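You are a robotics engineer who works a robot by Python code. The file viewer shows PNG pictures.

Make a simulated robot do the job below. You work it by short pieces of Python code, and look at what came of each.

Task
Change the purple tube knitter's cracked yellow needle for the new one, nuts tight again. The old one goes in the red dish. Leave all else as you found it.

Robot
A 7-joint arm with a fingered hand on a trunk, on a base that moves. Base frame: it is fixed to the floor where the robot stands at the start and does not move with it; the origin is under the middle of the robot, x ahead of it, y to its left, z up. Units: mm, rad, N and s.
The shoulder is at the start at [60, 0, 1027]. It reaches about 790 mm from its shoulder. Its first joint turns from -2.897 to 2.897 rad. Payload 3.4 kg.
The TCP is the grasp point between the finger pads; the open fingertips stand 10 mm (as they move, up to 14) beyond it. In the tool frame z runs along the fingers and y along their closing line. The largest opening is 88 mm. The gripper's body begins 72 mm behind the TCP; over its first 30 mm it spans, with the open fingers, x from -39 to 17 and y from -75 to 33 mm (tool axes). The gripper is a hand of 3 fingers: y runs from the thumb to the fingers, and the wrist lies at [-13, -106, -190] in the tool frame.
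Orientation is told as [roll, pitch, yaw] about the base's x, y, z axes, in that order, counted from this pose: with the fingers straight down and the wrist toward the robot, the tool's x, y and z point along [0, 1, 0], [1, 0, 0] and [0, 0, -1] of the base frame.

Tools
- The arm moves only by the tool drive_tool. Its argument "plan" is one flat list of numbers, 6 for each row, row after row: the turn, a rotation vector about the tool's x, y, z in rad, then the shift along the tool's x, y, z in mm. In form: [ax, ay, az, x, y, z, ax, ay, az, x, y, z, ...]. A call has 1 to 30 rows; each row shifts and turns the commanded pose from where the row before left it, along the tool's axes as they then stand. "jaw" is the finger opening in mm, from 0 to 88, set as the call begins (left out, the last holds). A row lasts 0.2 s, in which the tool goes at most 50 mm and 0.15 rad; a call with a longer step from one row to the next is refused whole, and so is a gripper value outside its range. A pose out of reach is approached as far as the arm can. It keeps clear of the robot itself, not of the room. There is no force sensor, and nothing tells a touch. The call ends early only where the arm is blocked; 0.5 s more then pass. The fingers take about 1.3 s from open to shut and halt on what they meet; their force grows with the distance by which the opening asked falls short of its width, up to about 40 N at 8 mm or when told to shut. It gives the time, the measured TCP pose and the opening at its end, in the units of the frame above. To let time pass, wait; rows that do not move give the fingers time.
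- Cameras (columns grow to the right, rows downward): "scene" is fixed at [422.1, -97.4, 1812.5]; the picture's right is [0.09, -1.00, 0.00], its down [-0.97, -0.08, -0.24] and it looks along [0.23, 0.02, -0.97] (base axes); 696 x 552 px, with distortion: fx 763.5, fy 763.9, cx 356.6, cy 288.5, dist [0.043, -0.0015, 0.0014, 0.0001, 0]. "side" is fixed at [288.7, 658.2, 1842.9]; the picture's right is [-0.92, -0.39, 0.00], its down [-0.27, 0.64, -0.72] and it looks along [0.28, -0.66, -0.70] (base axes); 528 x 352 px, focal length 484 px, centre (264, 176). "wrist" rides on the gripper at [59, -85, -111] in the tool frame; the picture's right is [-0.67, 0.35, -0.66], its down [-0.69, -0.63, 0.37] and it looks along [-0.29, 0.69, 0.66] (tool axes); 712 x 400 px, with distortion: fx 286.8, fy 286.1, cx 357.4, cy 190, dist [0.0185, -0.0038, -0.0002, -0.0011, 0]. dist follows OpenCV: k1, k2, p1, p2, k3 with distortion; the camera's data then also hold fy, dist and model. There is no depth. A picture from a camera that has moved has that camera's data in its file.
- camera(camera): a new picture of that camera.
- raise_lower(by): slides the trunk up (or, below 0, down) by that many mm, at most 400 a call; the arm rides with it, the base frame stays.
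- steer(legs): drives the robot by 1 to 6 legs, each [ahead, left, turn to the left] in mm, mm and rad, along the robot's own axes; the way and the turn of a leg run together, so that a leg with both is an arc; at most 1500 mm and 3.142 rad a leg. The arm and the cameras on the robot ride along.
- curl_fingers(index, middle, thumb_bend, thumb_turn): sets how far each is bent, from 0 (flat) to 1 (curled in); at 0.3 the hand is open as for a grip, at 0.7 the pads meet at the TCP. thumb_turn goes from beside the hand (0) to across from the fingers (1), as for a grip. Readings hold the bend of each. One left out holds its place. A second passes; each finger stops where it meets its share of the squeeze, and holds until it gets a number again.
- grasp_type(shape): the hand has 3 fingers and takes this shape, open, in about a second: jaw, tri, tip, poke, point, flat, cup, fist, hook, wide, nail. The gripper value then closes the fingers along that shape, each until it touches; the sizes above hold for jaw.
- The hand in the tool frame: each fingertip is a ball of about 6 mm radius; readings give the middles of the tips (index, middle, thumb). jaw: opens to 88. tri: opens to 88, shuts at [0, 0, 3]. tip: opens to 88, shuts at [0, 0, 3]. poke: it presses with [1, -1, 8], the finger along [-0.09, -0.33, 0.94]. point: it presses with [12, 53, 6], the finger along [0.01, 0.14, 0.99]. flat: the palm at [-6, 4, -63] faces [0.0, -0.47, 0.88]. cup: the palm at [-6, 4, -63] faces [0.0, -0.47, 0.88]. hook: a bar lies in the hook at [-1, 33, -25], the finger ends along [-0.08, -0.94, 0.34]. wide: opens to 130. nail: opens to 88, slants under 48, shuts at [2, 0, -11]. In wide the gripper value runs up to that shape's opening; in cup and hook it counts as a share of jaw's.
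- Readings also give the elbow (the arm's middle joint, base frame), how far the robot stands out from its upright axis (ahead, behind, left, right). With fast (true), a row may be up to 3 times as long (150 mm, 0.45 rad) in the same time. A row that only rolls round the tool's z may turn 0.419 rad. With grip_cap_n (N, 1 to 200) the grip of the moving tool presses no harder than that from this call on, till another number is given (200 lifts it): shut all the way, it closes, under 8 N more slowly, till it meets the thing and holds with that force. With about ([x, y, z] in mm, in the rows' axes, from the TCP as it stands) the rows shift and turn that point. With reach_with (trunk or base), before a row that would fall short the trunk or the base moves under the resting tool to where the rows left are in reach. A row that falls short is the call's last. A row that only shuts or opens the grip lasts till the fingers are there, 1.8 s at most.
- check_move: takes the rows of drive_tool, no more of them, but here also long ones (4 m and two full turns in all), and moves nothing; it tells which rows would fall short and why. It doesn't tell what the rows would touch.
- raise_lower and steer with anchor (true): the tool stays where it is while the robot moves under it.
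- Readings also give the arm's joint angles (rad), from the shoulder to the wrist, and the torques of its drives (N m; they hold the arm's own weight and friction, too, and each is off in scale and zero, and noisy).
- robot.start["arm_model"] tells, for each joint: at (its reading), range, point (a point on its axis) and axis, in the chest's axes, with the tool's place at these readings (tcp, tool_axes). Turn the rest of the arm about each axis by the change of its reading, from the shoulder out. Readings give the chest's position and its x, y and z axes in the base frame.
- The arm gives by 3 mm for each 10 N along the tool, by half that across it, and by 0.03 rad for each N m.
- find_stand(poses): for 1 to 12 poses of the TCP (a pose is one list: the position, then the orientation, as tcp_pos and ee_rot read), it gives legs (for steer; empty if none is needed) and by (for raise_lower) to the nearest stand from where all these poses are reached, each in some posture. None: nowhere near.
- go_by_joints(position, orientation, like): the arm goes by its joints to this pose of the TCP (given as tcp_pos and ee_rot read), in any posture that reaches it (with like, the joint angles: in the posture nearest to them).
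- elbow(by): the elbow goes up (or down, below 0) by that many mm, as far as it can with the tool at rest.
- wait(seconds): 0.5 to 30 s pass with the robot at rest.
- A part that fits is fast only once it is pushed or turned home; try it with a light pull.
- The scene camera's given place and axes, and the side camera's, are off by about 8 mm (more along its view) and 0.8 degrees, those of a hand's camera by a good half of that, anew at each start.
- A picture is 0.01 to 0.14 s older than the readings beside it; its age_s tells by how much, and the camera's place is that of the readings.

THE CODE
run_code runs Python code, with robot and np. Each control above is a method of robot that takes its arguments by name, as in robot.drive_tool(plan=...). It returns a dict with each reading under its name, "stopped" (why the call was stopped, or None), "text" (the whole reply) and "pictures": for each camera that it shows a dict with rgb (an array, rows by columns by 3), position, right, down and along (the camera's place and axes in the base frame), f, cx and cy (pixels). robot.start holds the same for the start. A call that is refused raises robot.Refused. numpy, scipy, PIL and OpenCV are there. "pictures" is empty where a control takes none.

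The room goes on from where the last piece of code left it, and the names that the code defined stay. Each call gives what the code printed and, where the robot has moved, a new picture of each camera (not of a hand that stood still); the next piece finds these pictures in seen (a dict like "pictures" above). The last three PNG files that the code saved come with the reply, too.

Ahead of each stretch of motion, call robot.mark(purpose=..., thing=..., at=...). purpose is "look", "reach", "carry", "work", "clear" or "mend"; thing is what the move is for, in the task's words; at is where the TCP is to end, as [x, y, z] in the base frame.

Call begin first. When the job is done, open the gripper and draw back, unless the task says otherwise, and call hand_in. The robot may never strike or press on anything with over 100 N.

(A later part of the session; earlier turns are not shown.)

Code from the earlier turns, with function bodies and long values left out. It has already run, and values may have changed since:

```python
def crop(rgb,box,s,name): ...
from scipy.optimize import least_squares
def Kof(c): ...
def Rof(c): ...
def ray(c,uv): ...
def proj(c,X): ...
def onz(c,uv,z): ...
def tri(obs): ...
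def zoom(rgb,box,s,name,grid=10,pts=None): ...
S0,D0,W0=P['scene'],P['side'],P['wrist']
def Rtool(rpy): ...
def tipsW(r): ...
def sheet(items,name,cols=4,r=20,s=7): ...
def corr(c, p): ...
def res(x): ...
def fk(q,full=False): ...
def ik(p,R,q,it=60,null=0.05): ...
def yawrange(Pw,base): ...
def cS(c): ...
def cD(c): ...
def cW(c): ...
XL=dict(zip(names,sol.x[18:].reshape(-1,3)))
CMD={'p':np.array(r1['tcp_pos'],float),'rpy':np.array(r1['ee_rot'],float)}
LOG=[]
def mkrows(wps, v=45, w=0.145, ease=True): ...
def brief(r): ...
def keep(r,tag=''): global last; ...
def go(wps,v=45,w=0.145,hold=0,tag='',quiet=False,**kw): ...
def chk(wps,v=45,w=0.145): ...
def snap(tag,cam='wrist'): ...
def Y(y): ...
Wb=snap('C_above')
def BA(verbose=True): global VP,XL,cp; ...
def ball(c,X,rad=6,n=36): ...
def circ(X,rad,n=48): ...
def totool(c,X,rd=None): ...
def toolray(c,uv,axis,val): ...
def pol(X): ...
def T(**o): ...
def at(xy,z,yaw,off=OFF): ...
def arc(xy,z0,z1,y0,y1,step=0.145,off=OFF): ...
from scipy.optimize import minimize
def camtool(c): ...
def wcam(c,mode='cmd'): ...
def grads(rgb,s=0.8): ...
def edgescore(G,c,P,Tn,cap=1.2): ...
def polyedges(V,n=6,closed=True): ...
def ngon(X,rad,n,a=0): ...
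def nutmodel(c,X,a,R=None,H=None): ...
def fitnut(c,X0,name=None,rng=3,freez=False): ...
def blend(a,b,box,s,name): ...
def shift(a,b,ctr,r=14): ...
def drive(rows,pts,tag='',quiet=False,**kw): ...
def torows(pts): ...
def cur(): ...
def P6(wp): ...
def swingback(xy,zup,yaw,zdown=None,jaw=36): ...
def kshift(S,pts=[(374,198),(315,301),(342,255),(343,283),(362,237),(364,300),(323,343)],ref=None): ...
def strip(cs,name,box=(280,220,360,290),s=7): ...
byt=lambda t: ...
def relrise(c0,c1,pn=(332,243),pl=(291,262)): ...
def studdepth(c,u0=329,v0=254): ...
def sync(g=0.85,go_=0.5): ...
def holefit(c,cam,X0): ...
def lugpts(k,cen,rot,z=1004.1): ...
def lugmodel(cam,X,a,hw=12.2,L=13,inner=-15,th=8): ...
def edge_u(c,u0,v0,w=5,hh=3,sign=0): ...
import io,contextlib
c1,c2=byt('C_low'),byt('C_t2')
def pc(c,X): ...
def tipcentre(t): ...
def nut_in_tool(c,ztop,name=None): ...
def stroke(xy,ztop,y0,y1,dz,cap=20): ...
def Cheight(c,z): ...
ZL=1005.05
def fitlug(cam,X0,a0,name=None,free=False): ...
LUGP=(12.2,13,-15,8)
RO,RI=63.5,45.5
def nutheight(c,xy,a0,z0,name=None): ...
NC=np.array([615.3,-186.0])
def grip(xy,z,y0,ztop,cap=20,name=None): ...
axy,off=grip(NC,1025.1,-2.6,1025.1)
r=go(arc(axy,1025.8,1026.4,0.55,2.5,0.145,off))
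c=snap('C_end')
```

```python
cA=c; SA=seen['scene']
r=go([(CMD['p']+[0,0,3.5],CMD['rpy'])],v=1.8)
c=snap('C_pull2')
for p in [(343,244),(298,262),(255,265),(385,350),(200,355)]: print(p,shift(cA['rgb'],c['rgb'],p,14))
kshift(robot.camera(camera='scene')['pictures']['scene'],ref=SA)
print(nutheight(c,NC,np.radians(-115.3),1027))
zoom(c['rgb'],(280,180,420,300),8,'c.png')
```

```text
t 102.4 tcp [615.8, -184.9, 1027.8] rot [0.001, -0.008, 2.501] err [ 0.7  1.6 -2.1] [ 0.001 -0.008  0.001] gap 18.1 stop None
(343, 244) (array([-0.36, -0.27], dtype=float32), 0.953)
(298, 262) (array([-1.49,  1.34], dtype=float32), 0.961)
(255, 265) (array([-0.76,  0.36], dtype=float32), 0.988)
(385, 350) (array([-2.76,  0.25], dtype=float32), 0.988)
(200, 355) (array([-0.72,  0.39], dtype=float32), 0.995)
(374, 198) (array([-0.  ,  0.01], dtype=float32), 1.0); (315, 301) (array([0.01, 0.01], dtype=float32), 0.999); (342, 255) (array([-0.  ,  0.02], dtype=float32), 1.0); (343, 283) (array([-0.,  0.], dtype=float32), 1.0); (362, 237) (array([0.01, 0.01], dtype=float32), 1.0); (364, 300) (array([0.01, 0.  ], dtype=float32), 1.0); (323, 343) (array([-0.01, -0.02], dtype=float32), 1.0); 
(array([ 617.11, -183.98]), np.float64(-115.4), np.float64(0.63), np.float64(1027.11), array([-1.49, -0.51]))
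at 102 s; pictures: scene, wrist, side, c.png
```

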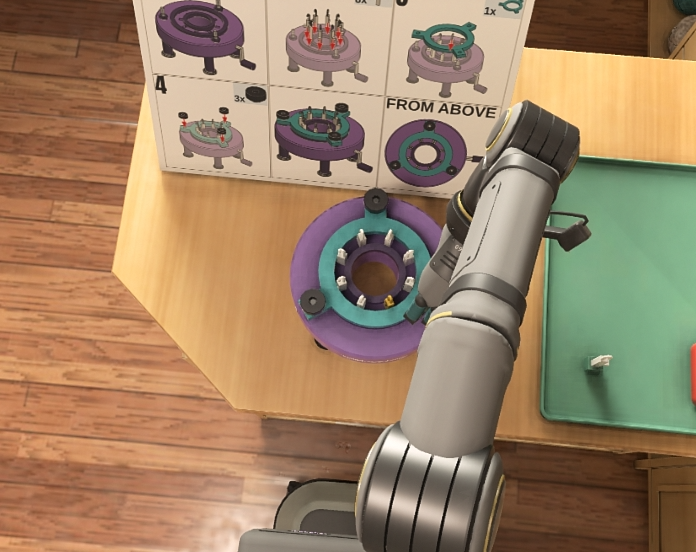

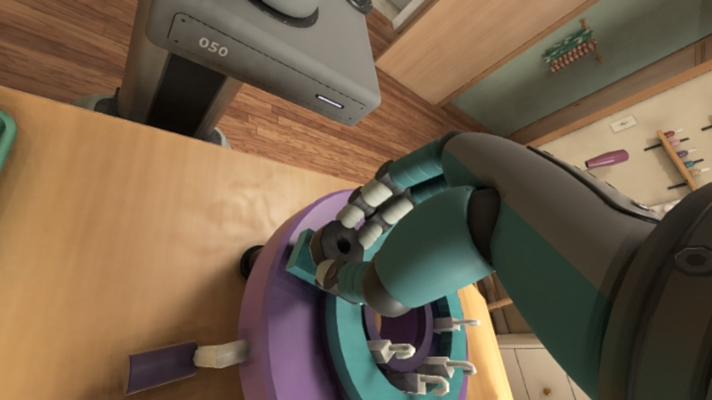

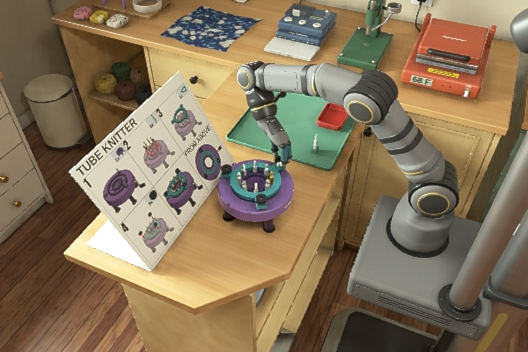

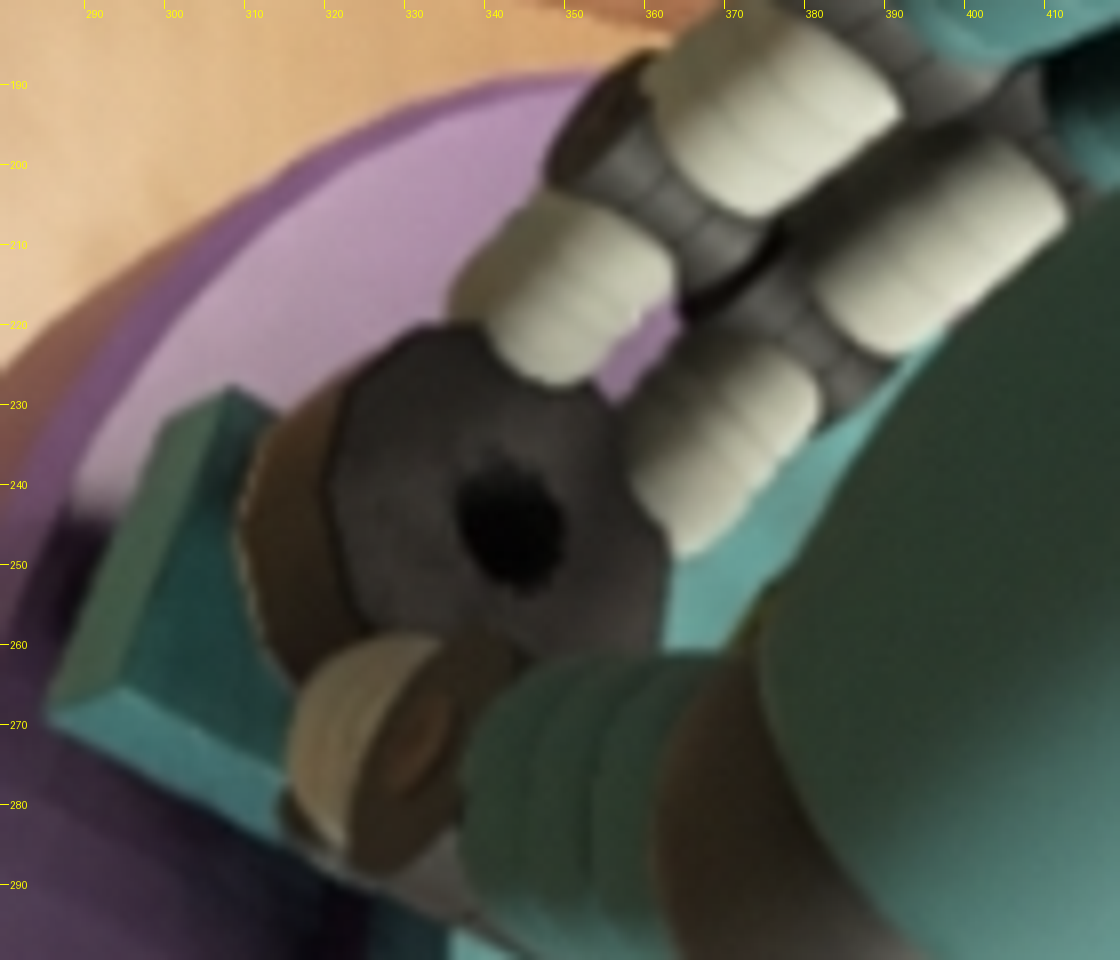

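```python
robot.mark(purpose='carry',thing='right nut',at=[660,-375,918])
r=go([(CMD['p']+[0,0,12],CMD['rpy'],6),(CMD['p']+[0,0,28],CMD['rpy'],16)])
c=snap('C_off'); cOff=c
print(r['fingertips'])
zoom(c['rgb'],(230,180,420,340),6,'a.png')
zoom(c1['rgb'],(185,15,255,100),12,'b.png')
zoom(Wb['rgb'],(295,105,355,160),14,'c.png')
```

```text
t 103.5 tcp [612.9, -185.4, 1056.6] rot [0.003, -0.005, 2.499] err [-2.2  1.1 -1.3] [ 0.003 -0.005 -0.001] gap 19.1 stop None
[[4.7, 15.5, 2.7], [-9.7, 13.8, 2.5], [1.2, -17.0, 2.4]]
at 104 s; pictures: scene, wrist, side, a.png, b.png, c.png
```

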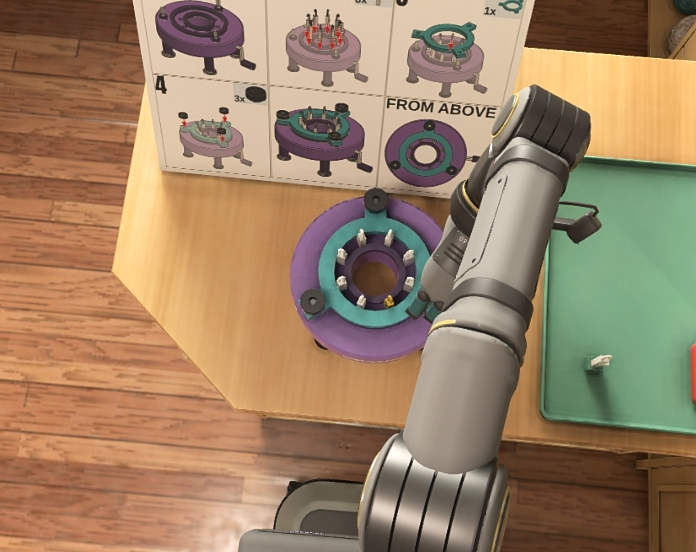

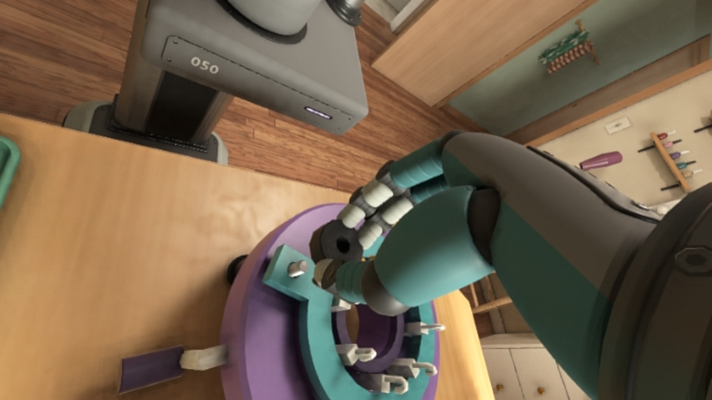

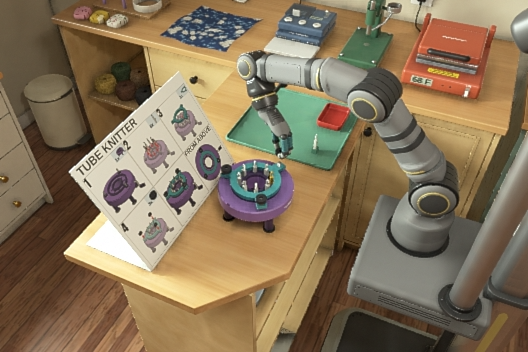

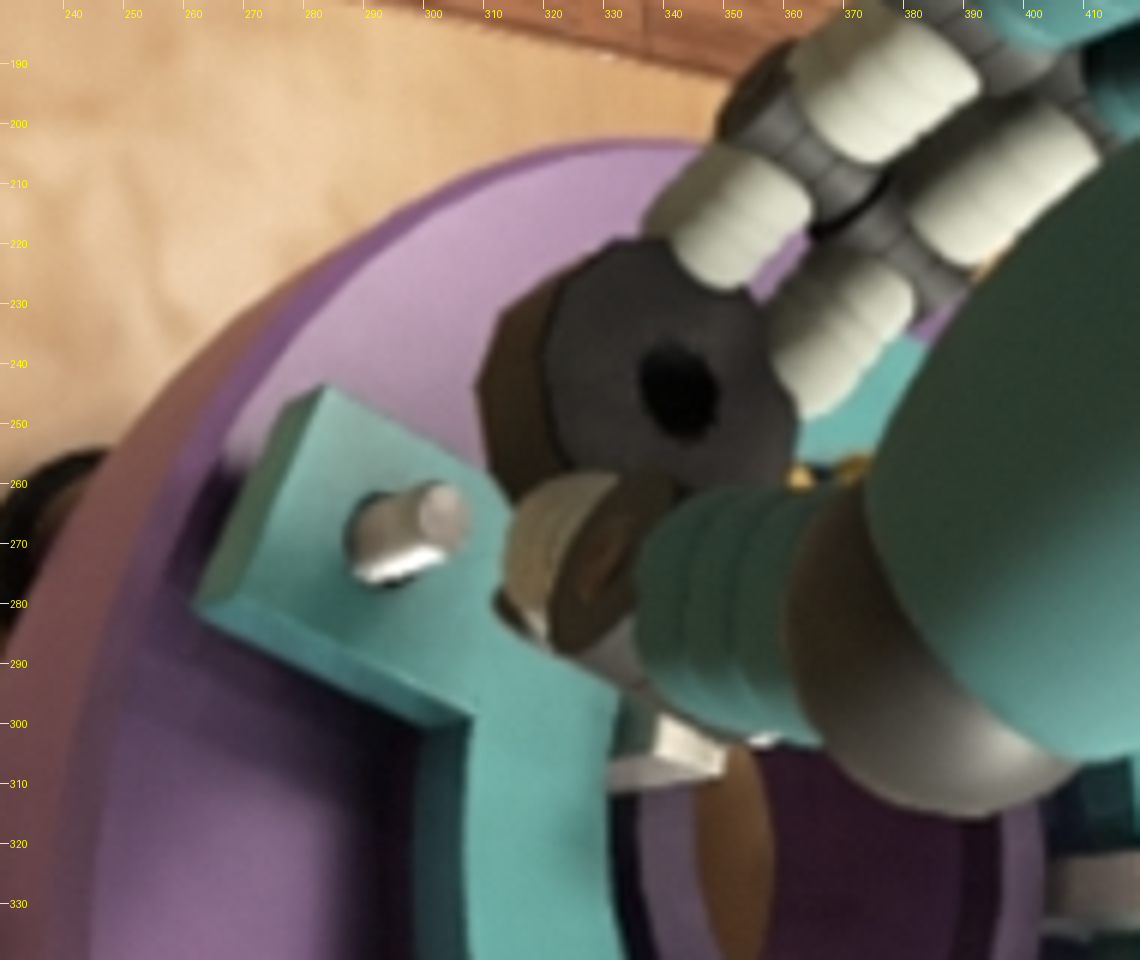

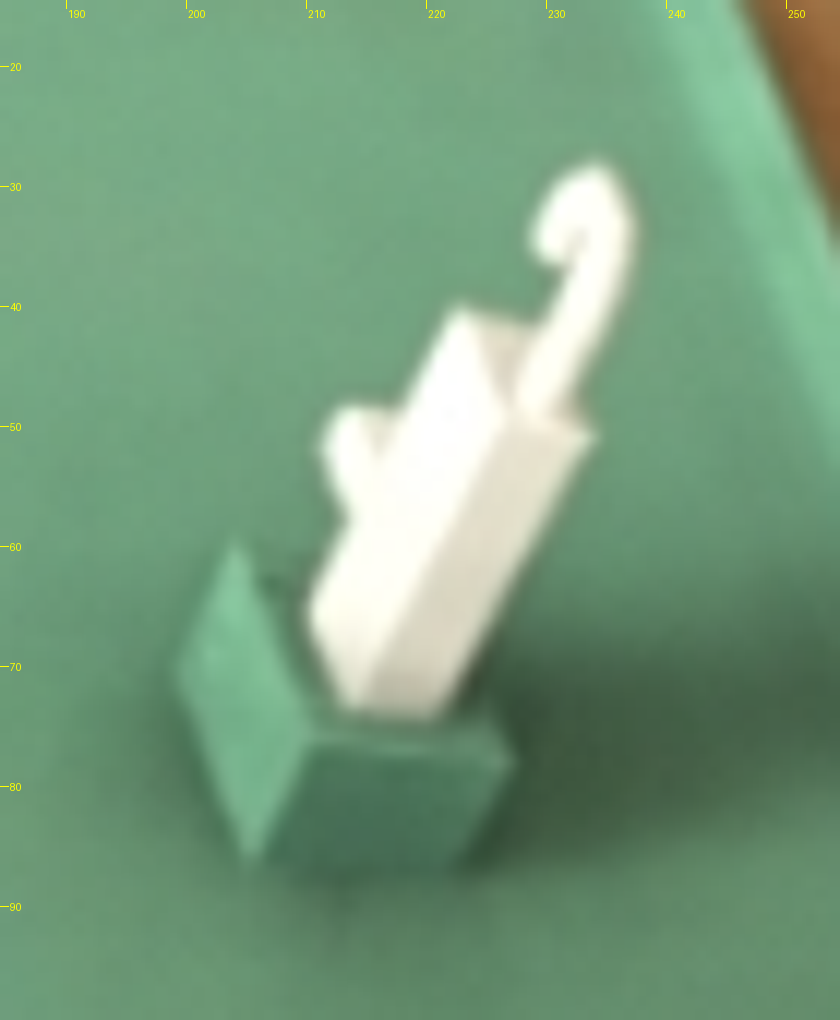

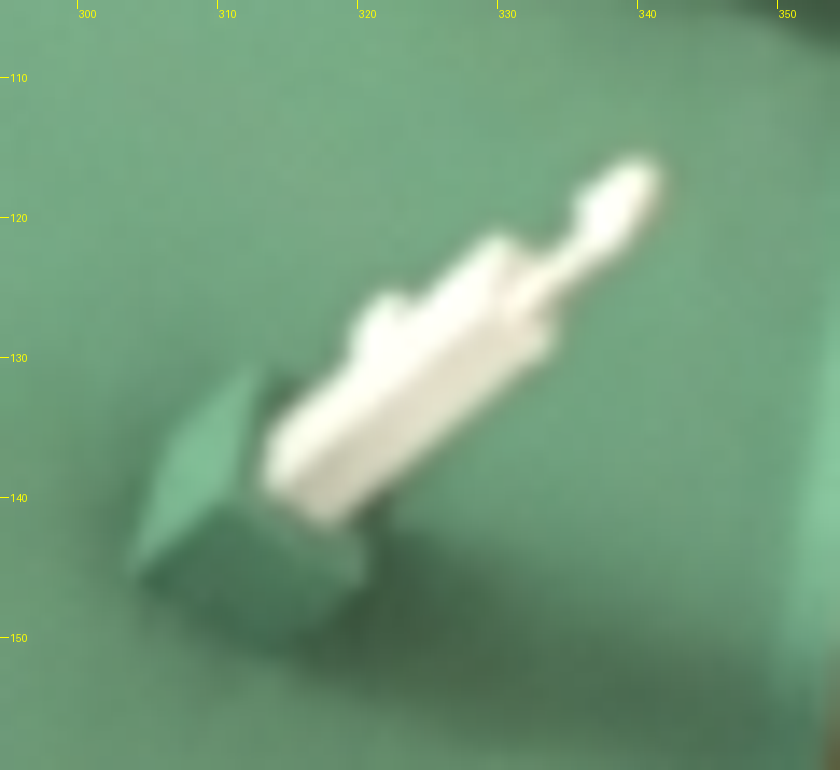

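```python
Hn=T(c1=(210.5,76),Wb=(310,140.5),S=(587.7,355.5))
Hb=T(c1=(205.5,86.5),Wb=(304,145.5),S=(583.5,358))
Hl=T(c1=(204,59.5),Wb=(313,130.5))
T(c1=(199,70.5),Wb=(306.5,136))
Hr=T(c1=(227.5,78),Wb=(321,146),S=(587.5,368.7))
T(c1=(222.5,87.5),Wb=(314,151.5),S=(583.5,370.3))
print('needle block'); 
T(c1=(222.7,39.7),Wb=(330,121)); T(c1=(234.3,51),Wb=(334,129.5)); T(c1=(226.5,49),Wb=(329.5,126.5)); T(c1=(213.5,48),Wb=(322.5,125.3))
cam=wcam(cOff,'read'); L,a,sc=fitlug(cam,NC,np.radians(-115.3)); print(L,np.degrees(a))
for z in (1015,1017,1019): print(onz(cam,(303.3,265.3),z))
print(nut_in_tool(cOff,1056.6-.6,'a.png'))
```

```text
[ 589.4 -376.2  919.6] [ 266.8 -103.6  919.6] [array([-0.4,  0.4]), array([ 0.3, -0.4]), array([-0.3,  0.2])]
[ 589.2 -376.   904.8] [ 266.7 -103.6  904.8] [array([-0.2, -0.3]), array([0.1, 0.3]), array([ 0. , -0.1])]
[ 588.9 -394.1  919.3] [ 284.4 -102.8  919.3] [array([-0.3,  0.3]), array([ 0.3, -0.1])]
[ 590.3 -391.9  906.4] [ 281.9 -102.7  906.4] [array([-0.1,  0.1]), array([ 0.1, -0. ])]
[ 573.8 -375.8  921. ] [ 270.6 -106.8  921. ] [array([-0.1, -0.3]), array([-0. ,  0.3]), array([-0. , -0.1])]
[ 574.  -375.4  906.2] [ 270.1 -106.8  906.2] [array([-0.5, -0.2]), array([0.3, 0.2]), array([-0.1, -0. ])]
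needle block
[ 586.6 -386.9  954.7] [ 277.9 -103.6  954.7] [array([-0.3,  0.4]), array([ 0.3, -0.2])]
[ 579.1 -378.2  954.3] [ 271.4 -105.6  954.3] [array([ 0.1, -0.1]), array([-0.1,  0. ])]
[ 584.8 -380.1  952.7] [ 271.7 -104.3  952.7] [array([-0. ,  0.1]), array([ 0., -0.])]
[ 585.9 -393.6  936.3] [ 284.6 -103.4  936.3] [array([-0.2,  0.3]), array([ 0.3, -0.1])]
[ 615.75  -184.416 1005.05 ] -115.40005341938824
[ 614.805 -183.61  1015.   ]
[ 615.197 -184.875 1017.   ]
[ 615.59  -186.141 1019.   ]
[0.353 0.331 0.603]
at 104 s; pictures: a.png
```

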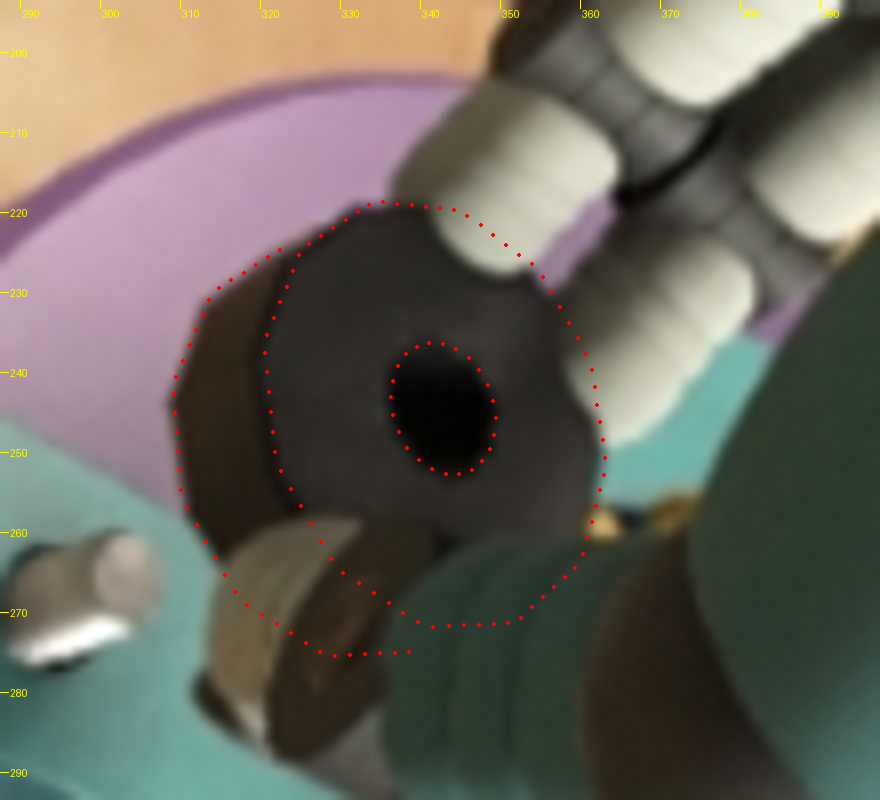

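```python
sync(.5)
PK={'C':np.array([672.,-378]),'B':np.array([732.,-378]),'A':np.array([790.,-385])}
path=[([640,-270,1045],Y(1.35)),([668,-365,985],Y(0.3)),([672,-378,938],Y(0))]
print(chk(path))
r=go(path,w=0.2,fast=True)
c=snap('C_tray'); print(r['fingertips'])
cam=wcam(c,'read'); print(proj(cam,[Hn,Hb,Hl,Hr]))
```

```text
every row is in reach
fingertips at the last pose, as now bent (base frame): [[689.0, -372.0, 934.0], [686.0, -386.0, 934.0], [656.0, -376.0, 935.0]]
t 107.4 tcp [672.5, -377.1, 937.8] rot [0.001, 0.003, 0.001] err [ 0.5  0.9 -0.2] [0.001 0.003 0.001] gap 19.1 stop None
[[4.7, 15.5, 2.7], [-9.7, 13.8, 2.5], [1.2, -17.0, 2.4]]
[[216.535 441.379]
 [202.383 433.762]
 [255.541 464.594]
 [180.77  506.884]]
at 107 s; pictures: scene, wrist, side
```

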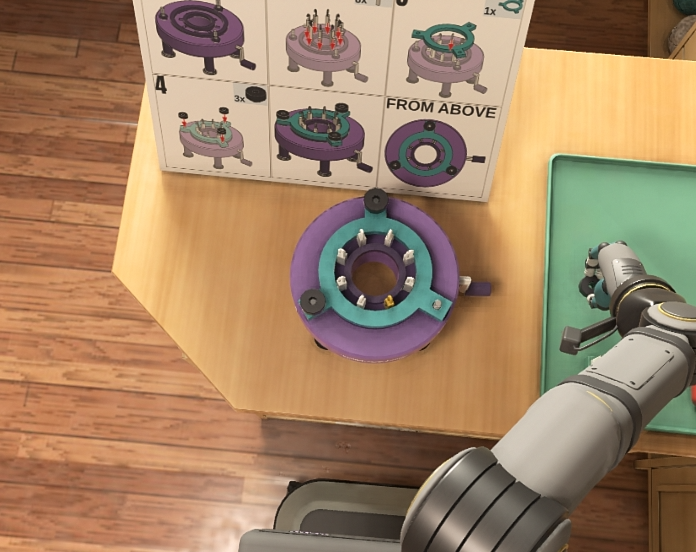

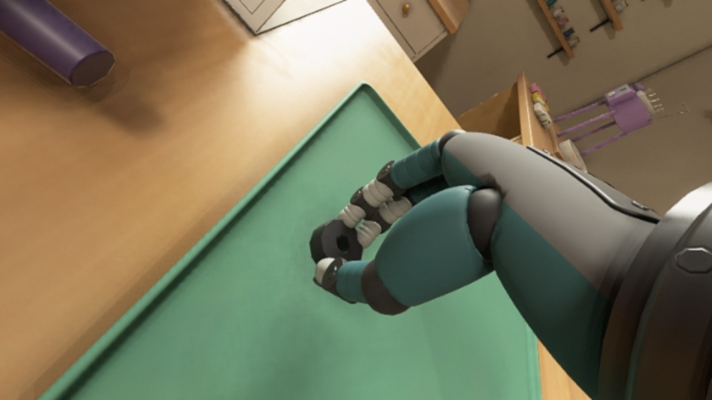

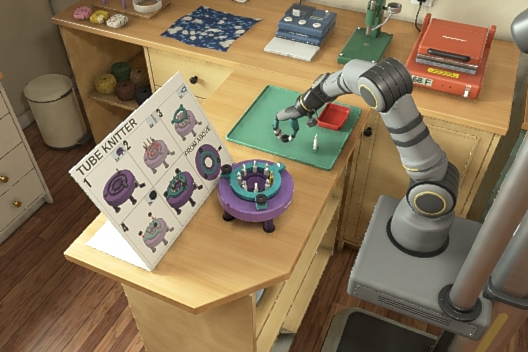

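```python
print(proj(cam,[XL['cardBR'],XL['trayFL']]))
cA=c; print(last['joint torques'])
sync(.5)
r=go([([672,-378,925],Y(0),8),([672,-378,920.3],Y(0),3)])
c=snap('C_down'); print(r['fingertips'],r['joint torques'])
print(shift(cA['rgb'],c['rgb'],(343,244),14))
strip([cA,c],'a.png',box=(280,190,400,310),s=5)
```

```text
[[252.835  31.64 ]
 [362.869  82.719]]
[-0.29, -6.26, -2.5, -6.41, 0.18, 0.1, 0.03]
t 108.7 tcp [672.9, -376.4, 921.0] rot [-0.001, 0.003, 0.002] err [0.9 1.6 0.7] [-0.001  0.003  0.002] gap 19.2 stop None
[[4.7, 15.5, 2.7], [-9.7, 13.8, 2.5], [1.2, -17.0, 2.4]] [-0.03, -5.95, -1.66, -4.99, 0.12, 0.09, -0.01]
(array([ 0.22, -0.14], dtype=float32), 0.988)
at 109 s; pictures: scene, wrist, side, a.png
```

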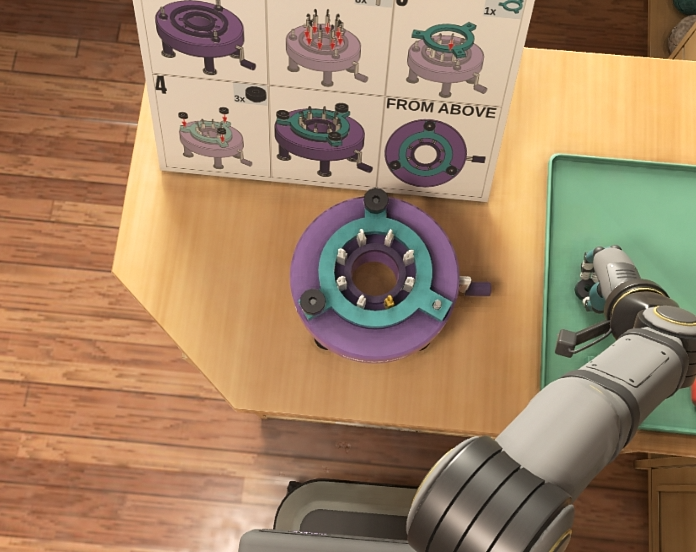

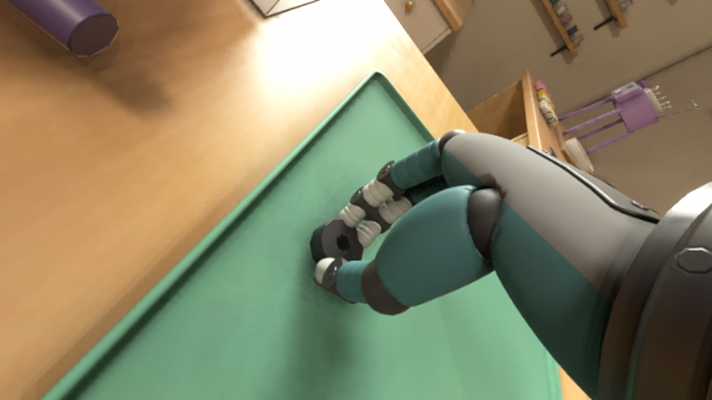

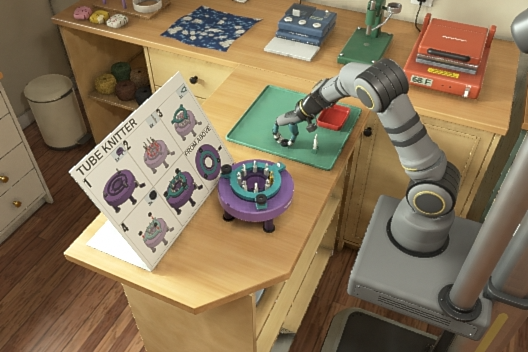

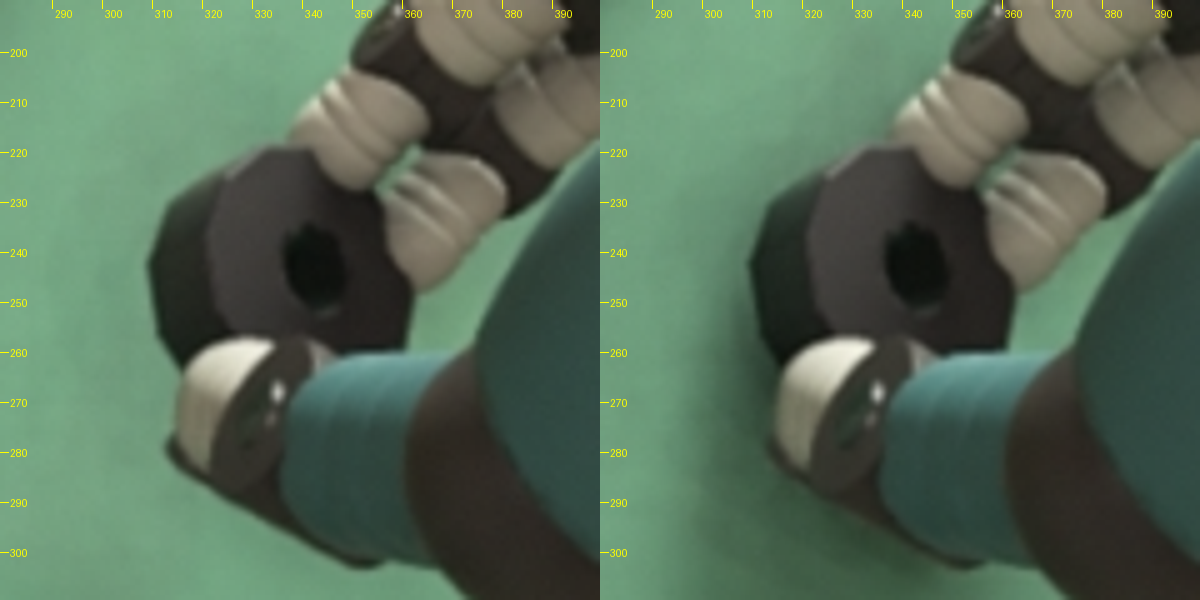

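```python
K0={k:XL[k].copy() for k in 'ABC'}; ctr0=(K0['A']+K0['B']+K0['C'])/3
def bodymodel():
    # points on the knitter with texture, for pose tracking in the scene camera
    out=[]
    for k in range(8):
        a=np.radians(6.15+22.5+45*k); out.append(ctr0+[40*np.cos(a),40*np.sin(a),-5])
    return np.array(out)
def kpose(S,verbose=True,extra='AB',skip=()):
    Xs=[X for i,X in enumerate(bodymodel()) if i not in skip]+[K0[k] for k in extra]+[onz(cS(S0),(323,343),905),onz(cS(S0),(480,282),925)]
    c=cS(S0); A=[];B=[]
    for X in Xs:
        uv=proj(c,X)[0]; s=shift(S0['rgb'],S['rgb'],uv,15)
        if s is None or s[1]<0.9: continue
        A.append(X[:2]);B.append(onz(c,uv+s[0],X[2])[:2])
    A=np.array(A);B=np.array(B)
    def f(x):
        R=np.array([[np.cos(x[2]),-np.sin(x[2])],[np.sin(x[2]),np.cos(x[2])]]); return ((A-ctr0[:2])@R.T+ctr0[:2]+x[:2]-B).ravel()
    s=least_squares(f,np.zeros(3),loss='soft_l1',f_scale=.2); x=s.x
    if verbose: print('knitter',len(A),'pts',np.round(x[:2],2),round(np.degrees(x[2]),2),'rms',round(np.sqrt(np.mean(s.fun**2)),2))
    return x
def kpt(X,x):
    R=np.array([[np.cos(x[2]),-np.sin(x[2])],[np.sin(x[2]),np.cos(x[2])]]); return R@(np.array(X)[:2]-ctr0[:2])+ctr0[:2]+x[:2]
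KP=kpose(seen['scene']); print({k:kpt(K0[k],KP) for k in 'ABC'})
NB=kpt(K0['B'],KP)
robot.mark(purpose='clear',thing='right nut',at=[672,-378,960])
r=go([],hold=1,jaw=37)
c=snap('C_parked'); X=fitnut(wcam(c,'read'),[672.5,-376,920.3],'a.png',rng=4)
print(shift(byt('C_down')['rgb'],c['rgb'],(335,243),12))
print(chk([([672,-378,960],Y(0)),([645,-290,1060],Y(0)),at(NB,1060,-0.2),at(NB,1020,-0.2),at(NB,1020,2.6)],v=100,w=0.2))
```

```text
knitter 11 pts [-2.43  0.98] -2.14 rms 0.18
{'A': array([ 727.509, -110.929]), 'B': array([606.481, -51.211]), 'C': array([ 616.118, -186.178])}
t 109.9 tcp [673.3, -377.0, 920.1] rot [0.001, 0.003, 0.002] err [ 1.3  1.  -0.2] [0.001 0.003 0.002] gap 36.9 stop None
nut [ 673.98 -376.67  920.3 ] ang 2.7 score 0.797
(array([ 0.93, -0.03], dtype=float32), 0.983)
every row is in reach
fingertips at the last pose, as now bent (base frame): [[584.0, -44.0, 1016.0], [590.0, -32.0, 1016.0], [628.0, -65.0, 1017.0]]
at 110 s; pictures: scene, wrist, side, a.png
```

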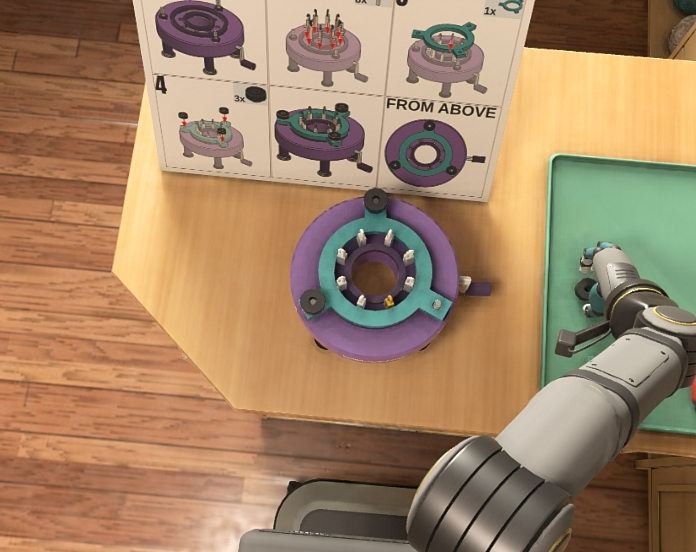

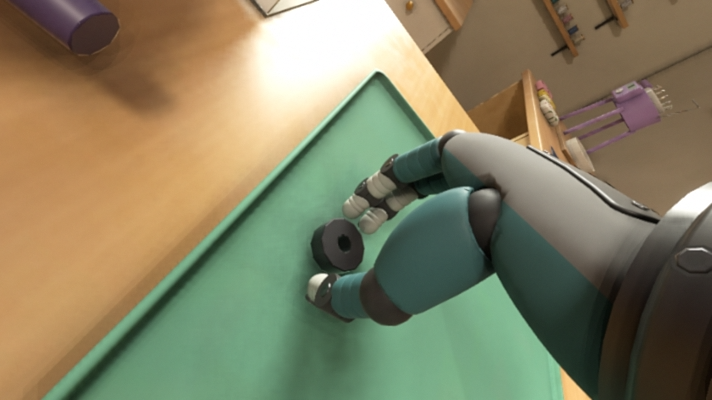

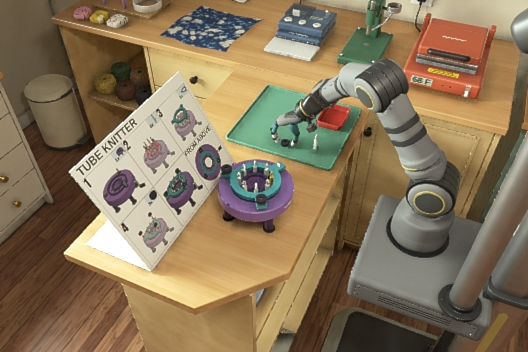

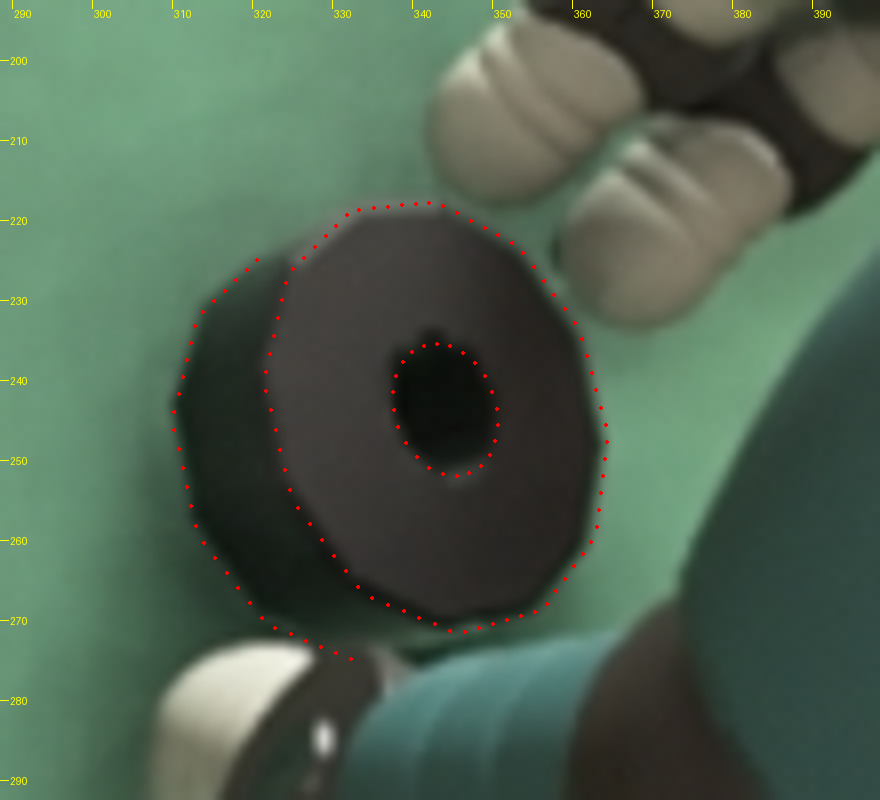

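```python
PK['C']=X[:2].copy()
print(chk([([672,-378,960],Y(0)),([645,-290,1060],Y(0)),at(NB,1060,-0.1),at(NB,1020,-0.1),at(NB,1020,3.2)],v=100,w=0.2))
print(chk([([672,-378,960],Y(0)),([645,-290,1060],Y(0)),at(NB,1060,-0.1),at(NB,1020,-0.1),at(NB,1020,-2.8)],v=100,w=0.2))
robot.mark(purpose='reach',thing='left nut',at=[606,-51,1020])
sync(.5)
r=go([([673,-377,945],Y(0),25),([665,-345,1015],Y(0)),([645,-250,1065],Y(-0.05)),([615,-90,1062],Y(-0.1)),at(NB,1038,-0.1)])
c=snap('B_low0')
print(nutheight(c,NB,np.radians(124),1020.3,'b.png')); X=fitnut(wcam(c,'read'),[*NB,1020.3],'a.png')
```

```text
every row is in reach
fingertips at the last pose, as now bent (base frame): [[584.0, -59.0, 1016.0], [582.0, -45.0, 1016.0], [632.0, -51.0, 1017.0]]
every row is in reach
fingertips at the last pose, as now bent (base frame): [[587.0, -65.0, 1016.0], [582.0, -52.0, 1016.0], [632.0, -44.0, 1017.0]]
t 113.5 tcp [605.7, -49.3, 1035.9] rot [-0.002, -0.007, -0.098] err [-0.9  0.1 -2.1] [-0.002 -0.007  0.002] gap 36.8 stop None
(array([607.63, -52.78]), np.float64(123.5), np.float64(0.45), np.float64(1019.87), array([0.19, 0.22]))
nut [ 607.55  -52.34 1020.3 ] ang 4.8 score 0.665
at 113 s; pictures: scene, wrist, side, b.png, a.png
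```

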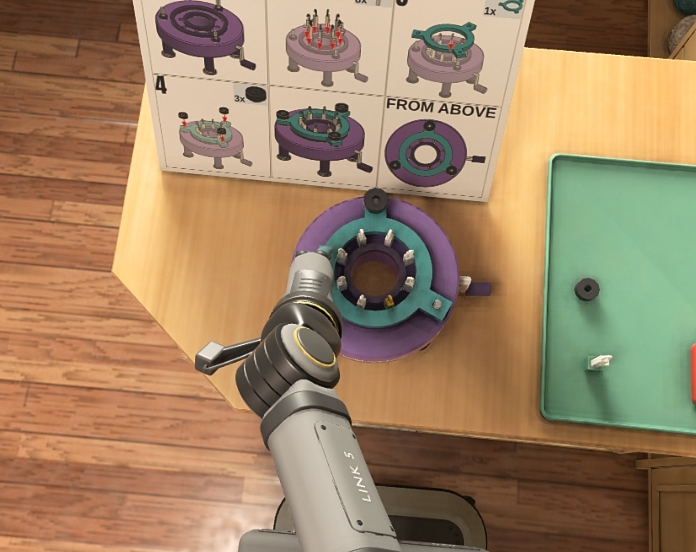

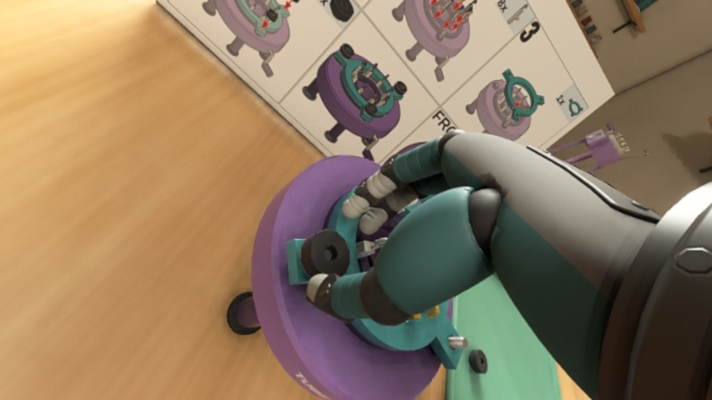

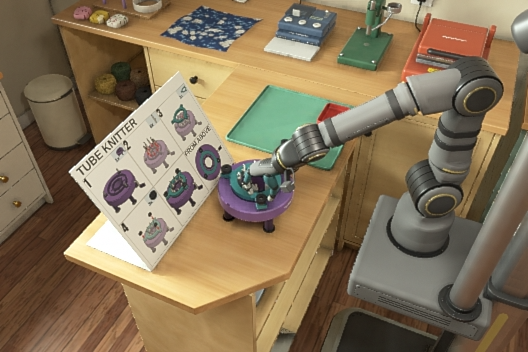

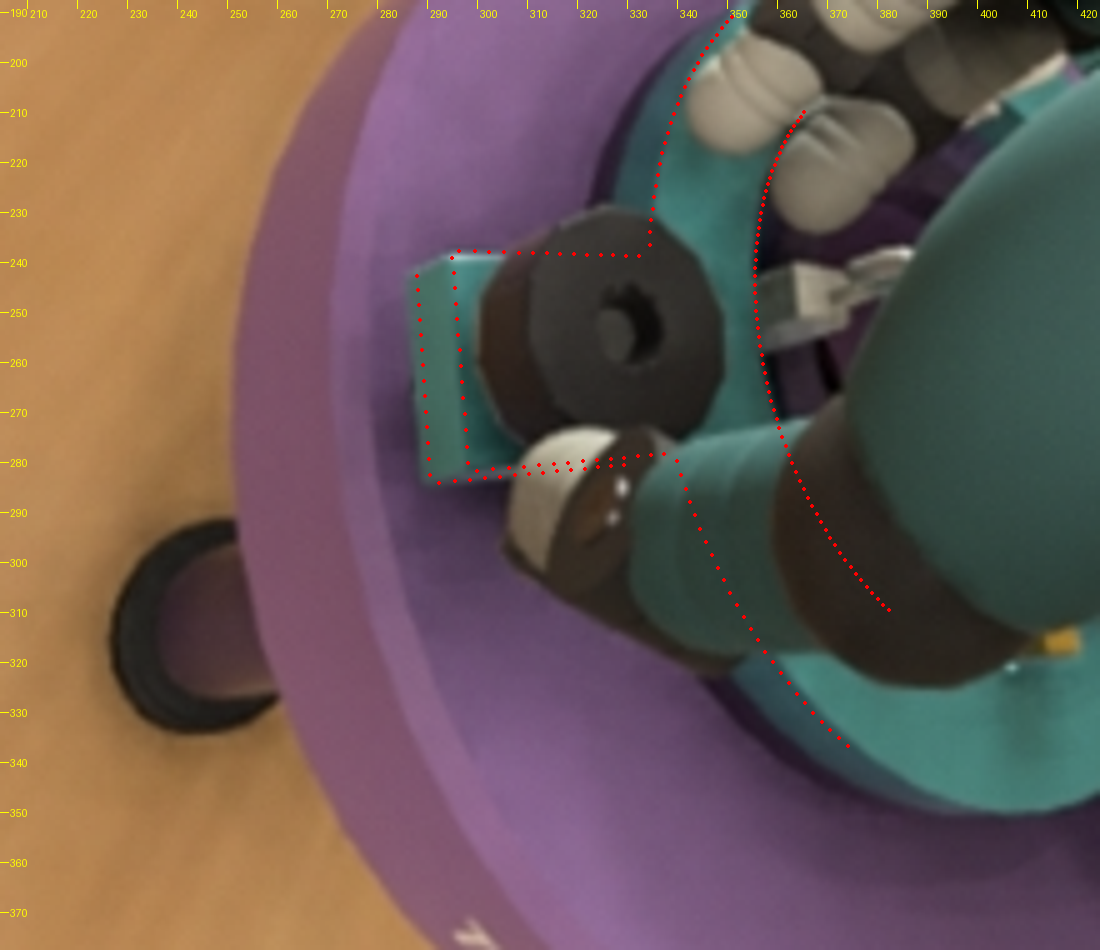

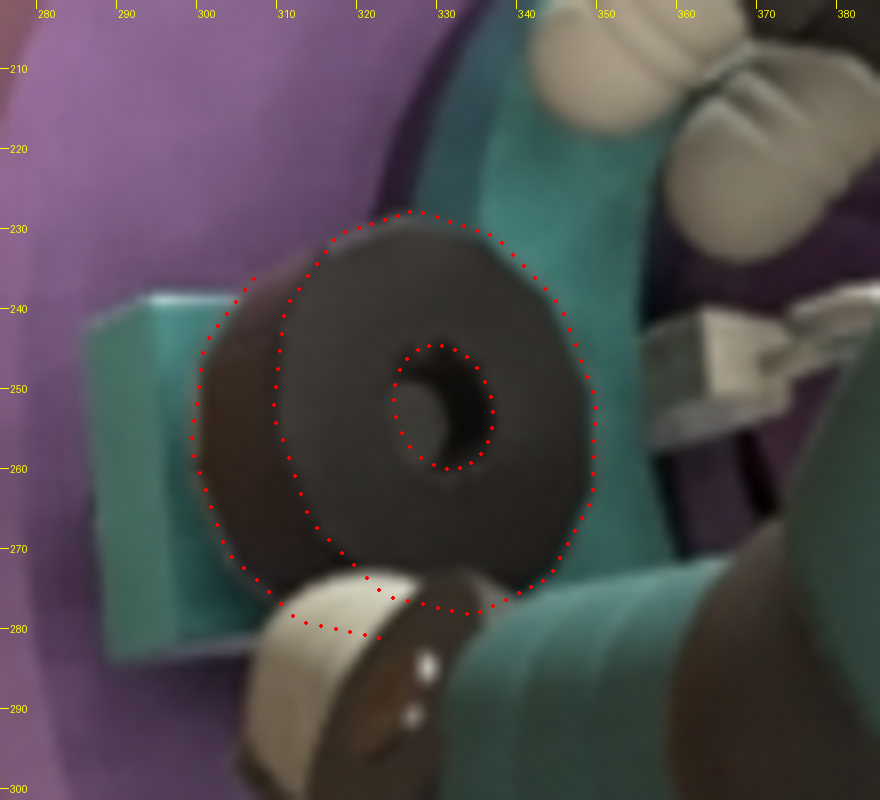

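```python
NB=np.array([607.2,-51.9])
def stroke(xy,ztop,y0,y1,cap=20,dzg=-0.5,step=0.145,**kw):
    axy,off=grip(xy,ztop+dzg,y0,ztop,cap); z=ztop+dzg; dz=1.45*(y1-y0)/(2*np.pi)
    r=go(arc(axy,z,z+dz,y0,y1,step,off),w=step*1.01,**kw); print(r['fingertips'],r['joint angles'])
    return ztop+dz,axy,off
robot.mark(purpose='work',thing='left nut',at=[607,-52,1020])
zt,axy,off=stroke(NB,1020.3,-0.1,3.1,cap=28)
c=snap('B_t1'); print(nutheight(c,NB,np.radians(124),zt))
KP=kpose(robot.camera(camera='scene')['pictures']['scene'],extra='A')
```

```text
t 116.0 tcp [608.5, -48.2, 1018.5] rot [-0.002, 0.002, -0.105] err [ 1.2  1.8 -1.3] [-0.002  0.002 -0.005] gap 18.4 stop None
pic [-3.776  0.523 -1.794] tips [-3.528 -0.694] 17.1 off [-3.726  0.214  0.   ] axis [608.323 -51.928]
t 121.1 tcp [610.9, -55.9, 1021.6] rot [-0.004, -0.004, 3.093] err [ 3.1 -0.3  1.1] [-0.004 -0.004 -0.007] gap 16.3 stop None
[[7.1, 8.3, 1.3], [-8.3, 17.2, 3.1], [-1.1, -14.3, 1.7]] [-0.49, 0.661, -0.351, 1.258, 0.344, 1.899, -2.957]
(array([607.48, -49.17]), np.float64(121.9), np.float64(0.4), np.float64(1022.66), array([1.15, 1.35]))
knitter 5 pts [-1.09  1.85] -3.32 rms 0.3
at 121 s; pictures: scene, wrist, side
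```

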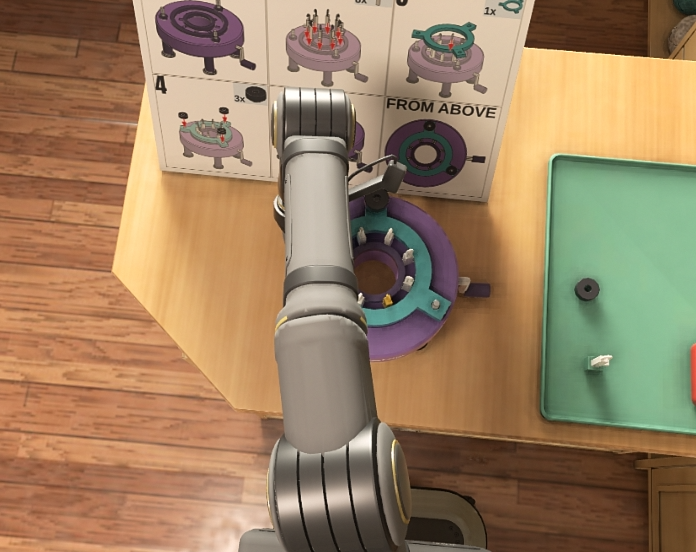

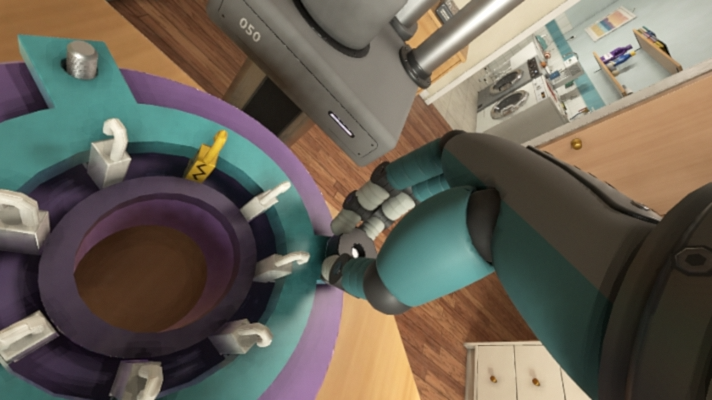

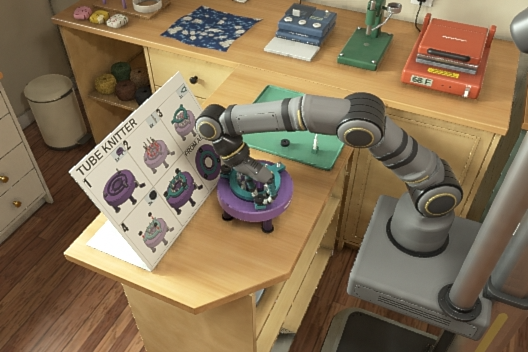

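```python
print([(l[1]['t'],np.round(np.array(l[1]['tcp_pos'])-l[2],1)) for l in LOG[-4:]])
NB=kpt(K0['B'],KP); print(NB)
r=swingback(NB,1038,-0.1)
c=snap('B_low1'); print(nutheight(c,NB,np.radians(123),zt)); X=fitnut(wcam(c,'read'),[*NB,zt],'a.png')
KP=kpose(robot.camera(camera='scene')['pictures']['scene'],extra='A'); print(kpt(K0['B'],KP))
```

```text
[(113.5, array([-0.9,  0.1, -2.1])), (114.4, array([ 1.2,  0.4, -0.5])), (116.0, array([ 1.2,  1.8, -1.3])), (121.1, array([ 3.1, -0.3,  1.1]))]
[609.155 -49.461]
t 125.0 tcp [611.8, -48.4, 1036.7] rot [0.002, 0.002, -0.106] err [ 2.6 -0.8 -1.3] [ 0.002  0.002 -0.006] gap 36.4 stop None
(array([611.41, -51.8 ]), np.float64(122.6), np.float64(0.46), np.float64(1020.13), array([0.31, 0.34]))
nut [ 611.18  -50.97 1021.04] ang 2.5 score 0.659
knitter 8 pts [-0.92  1.79] -3.33 rms 0.23
[609.346 -49.508]
at 125 s; pictures: scene, wrist, side, a.png
```

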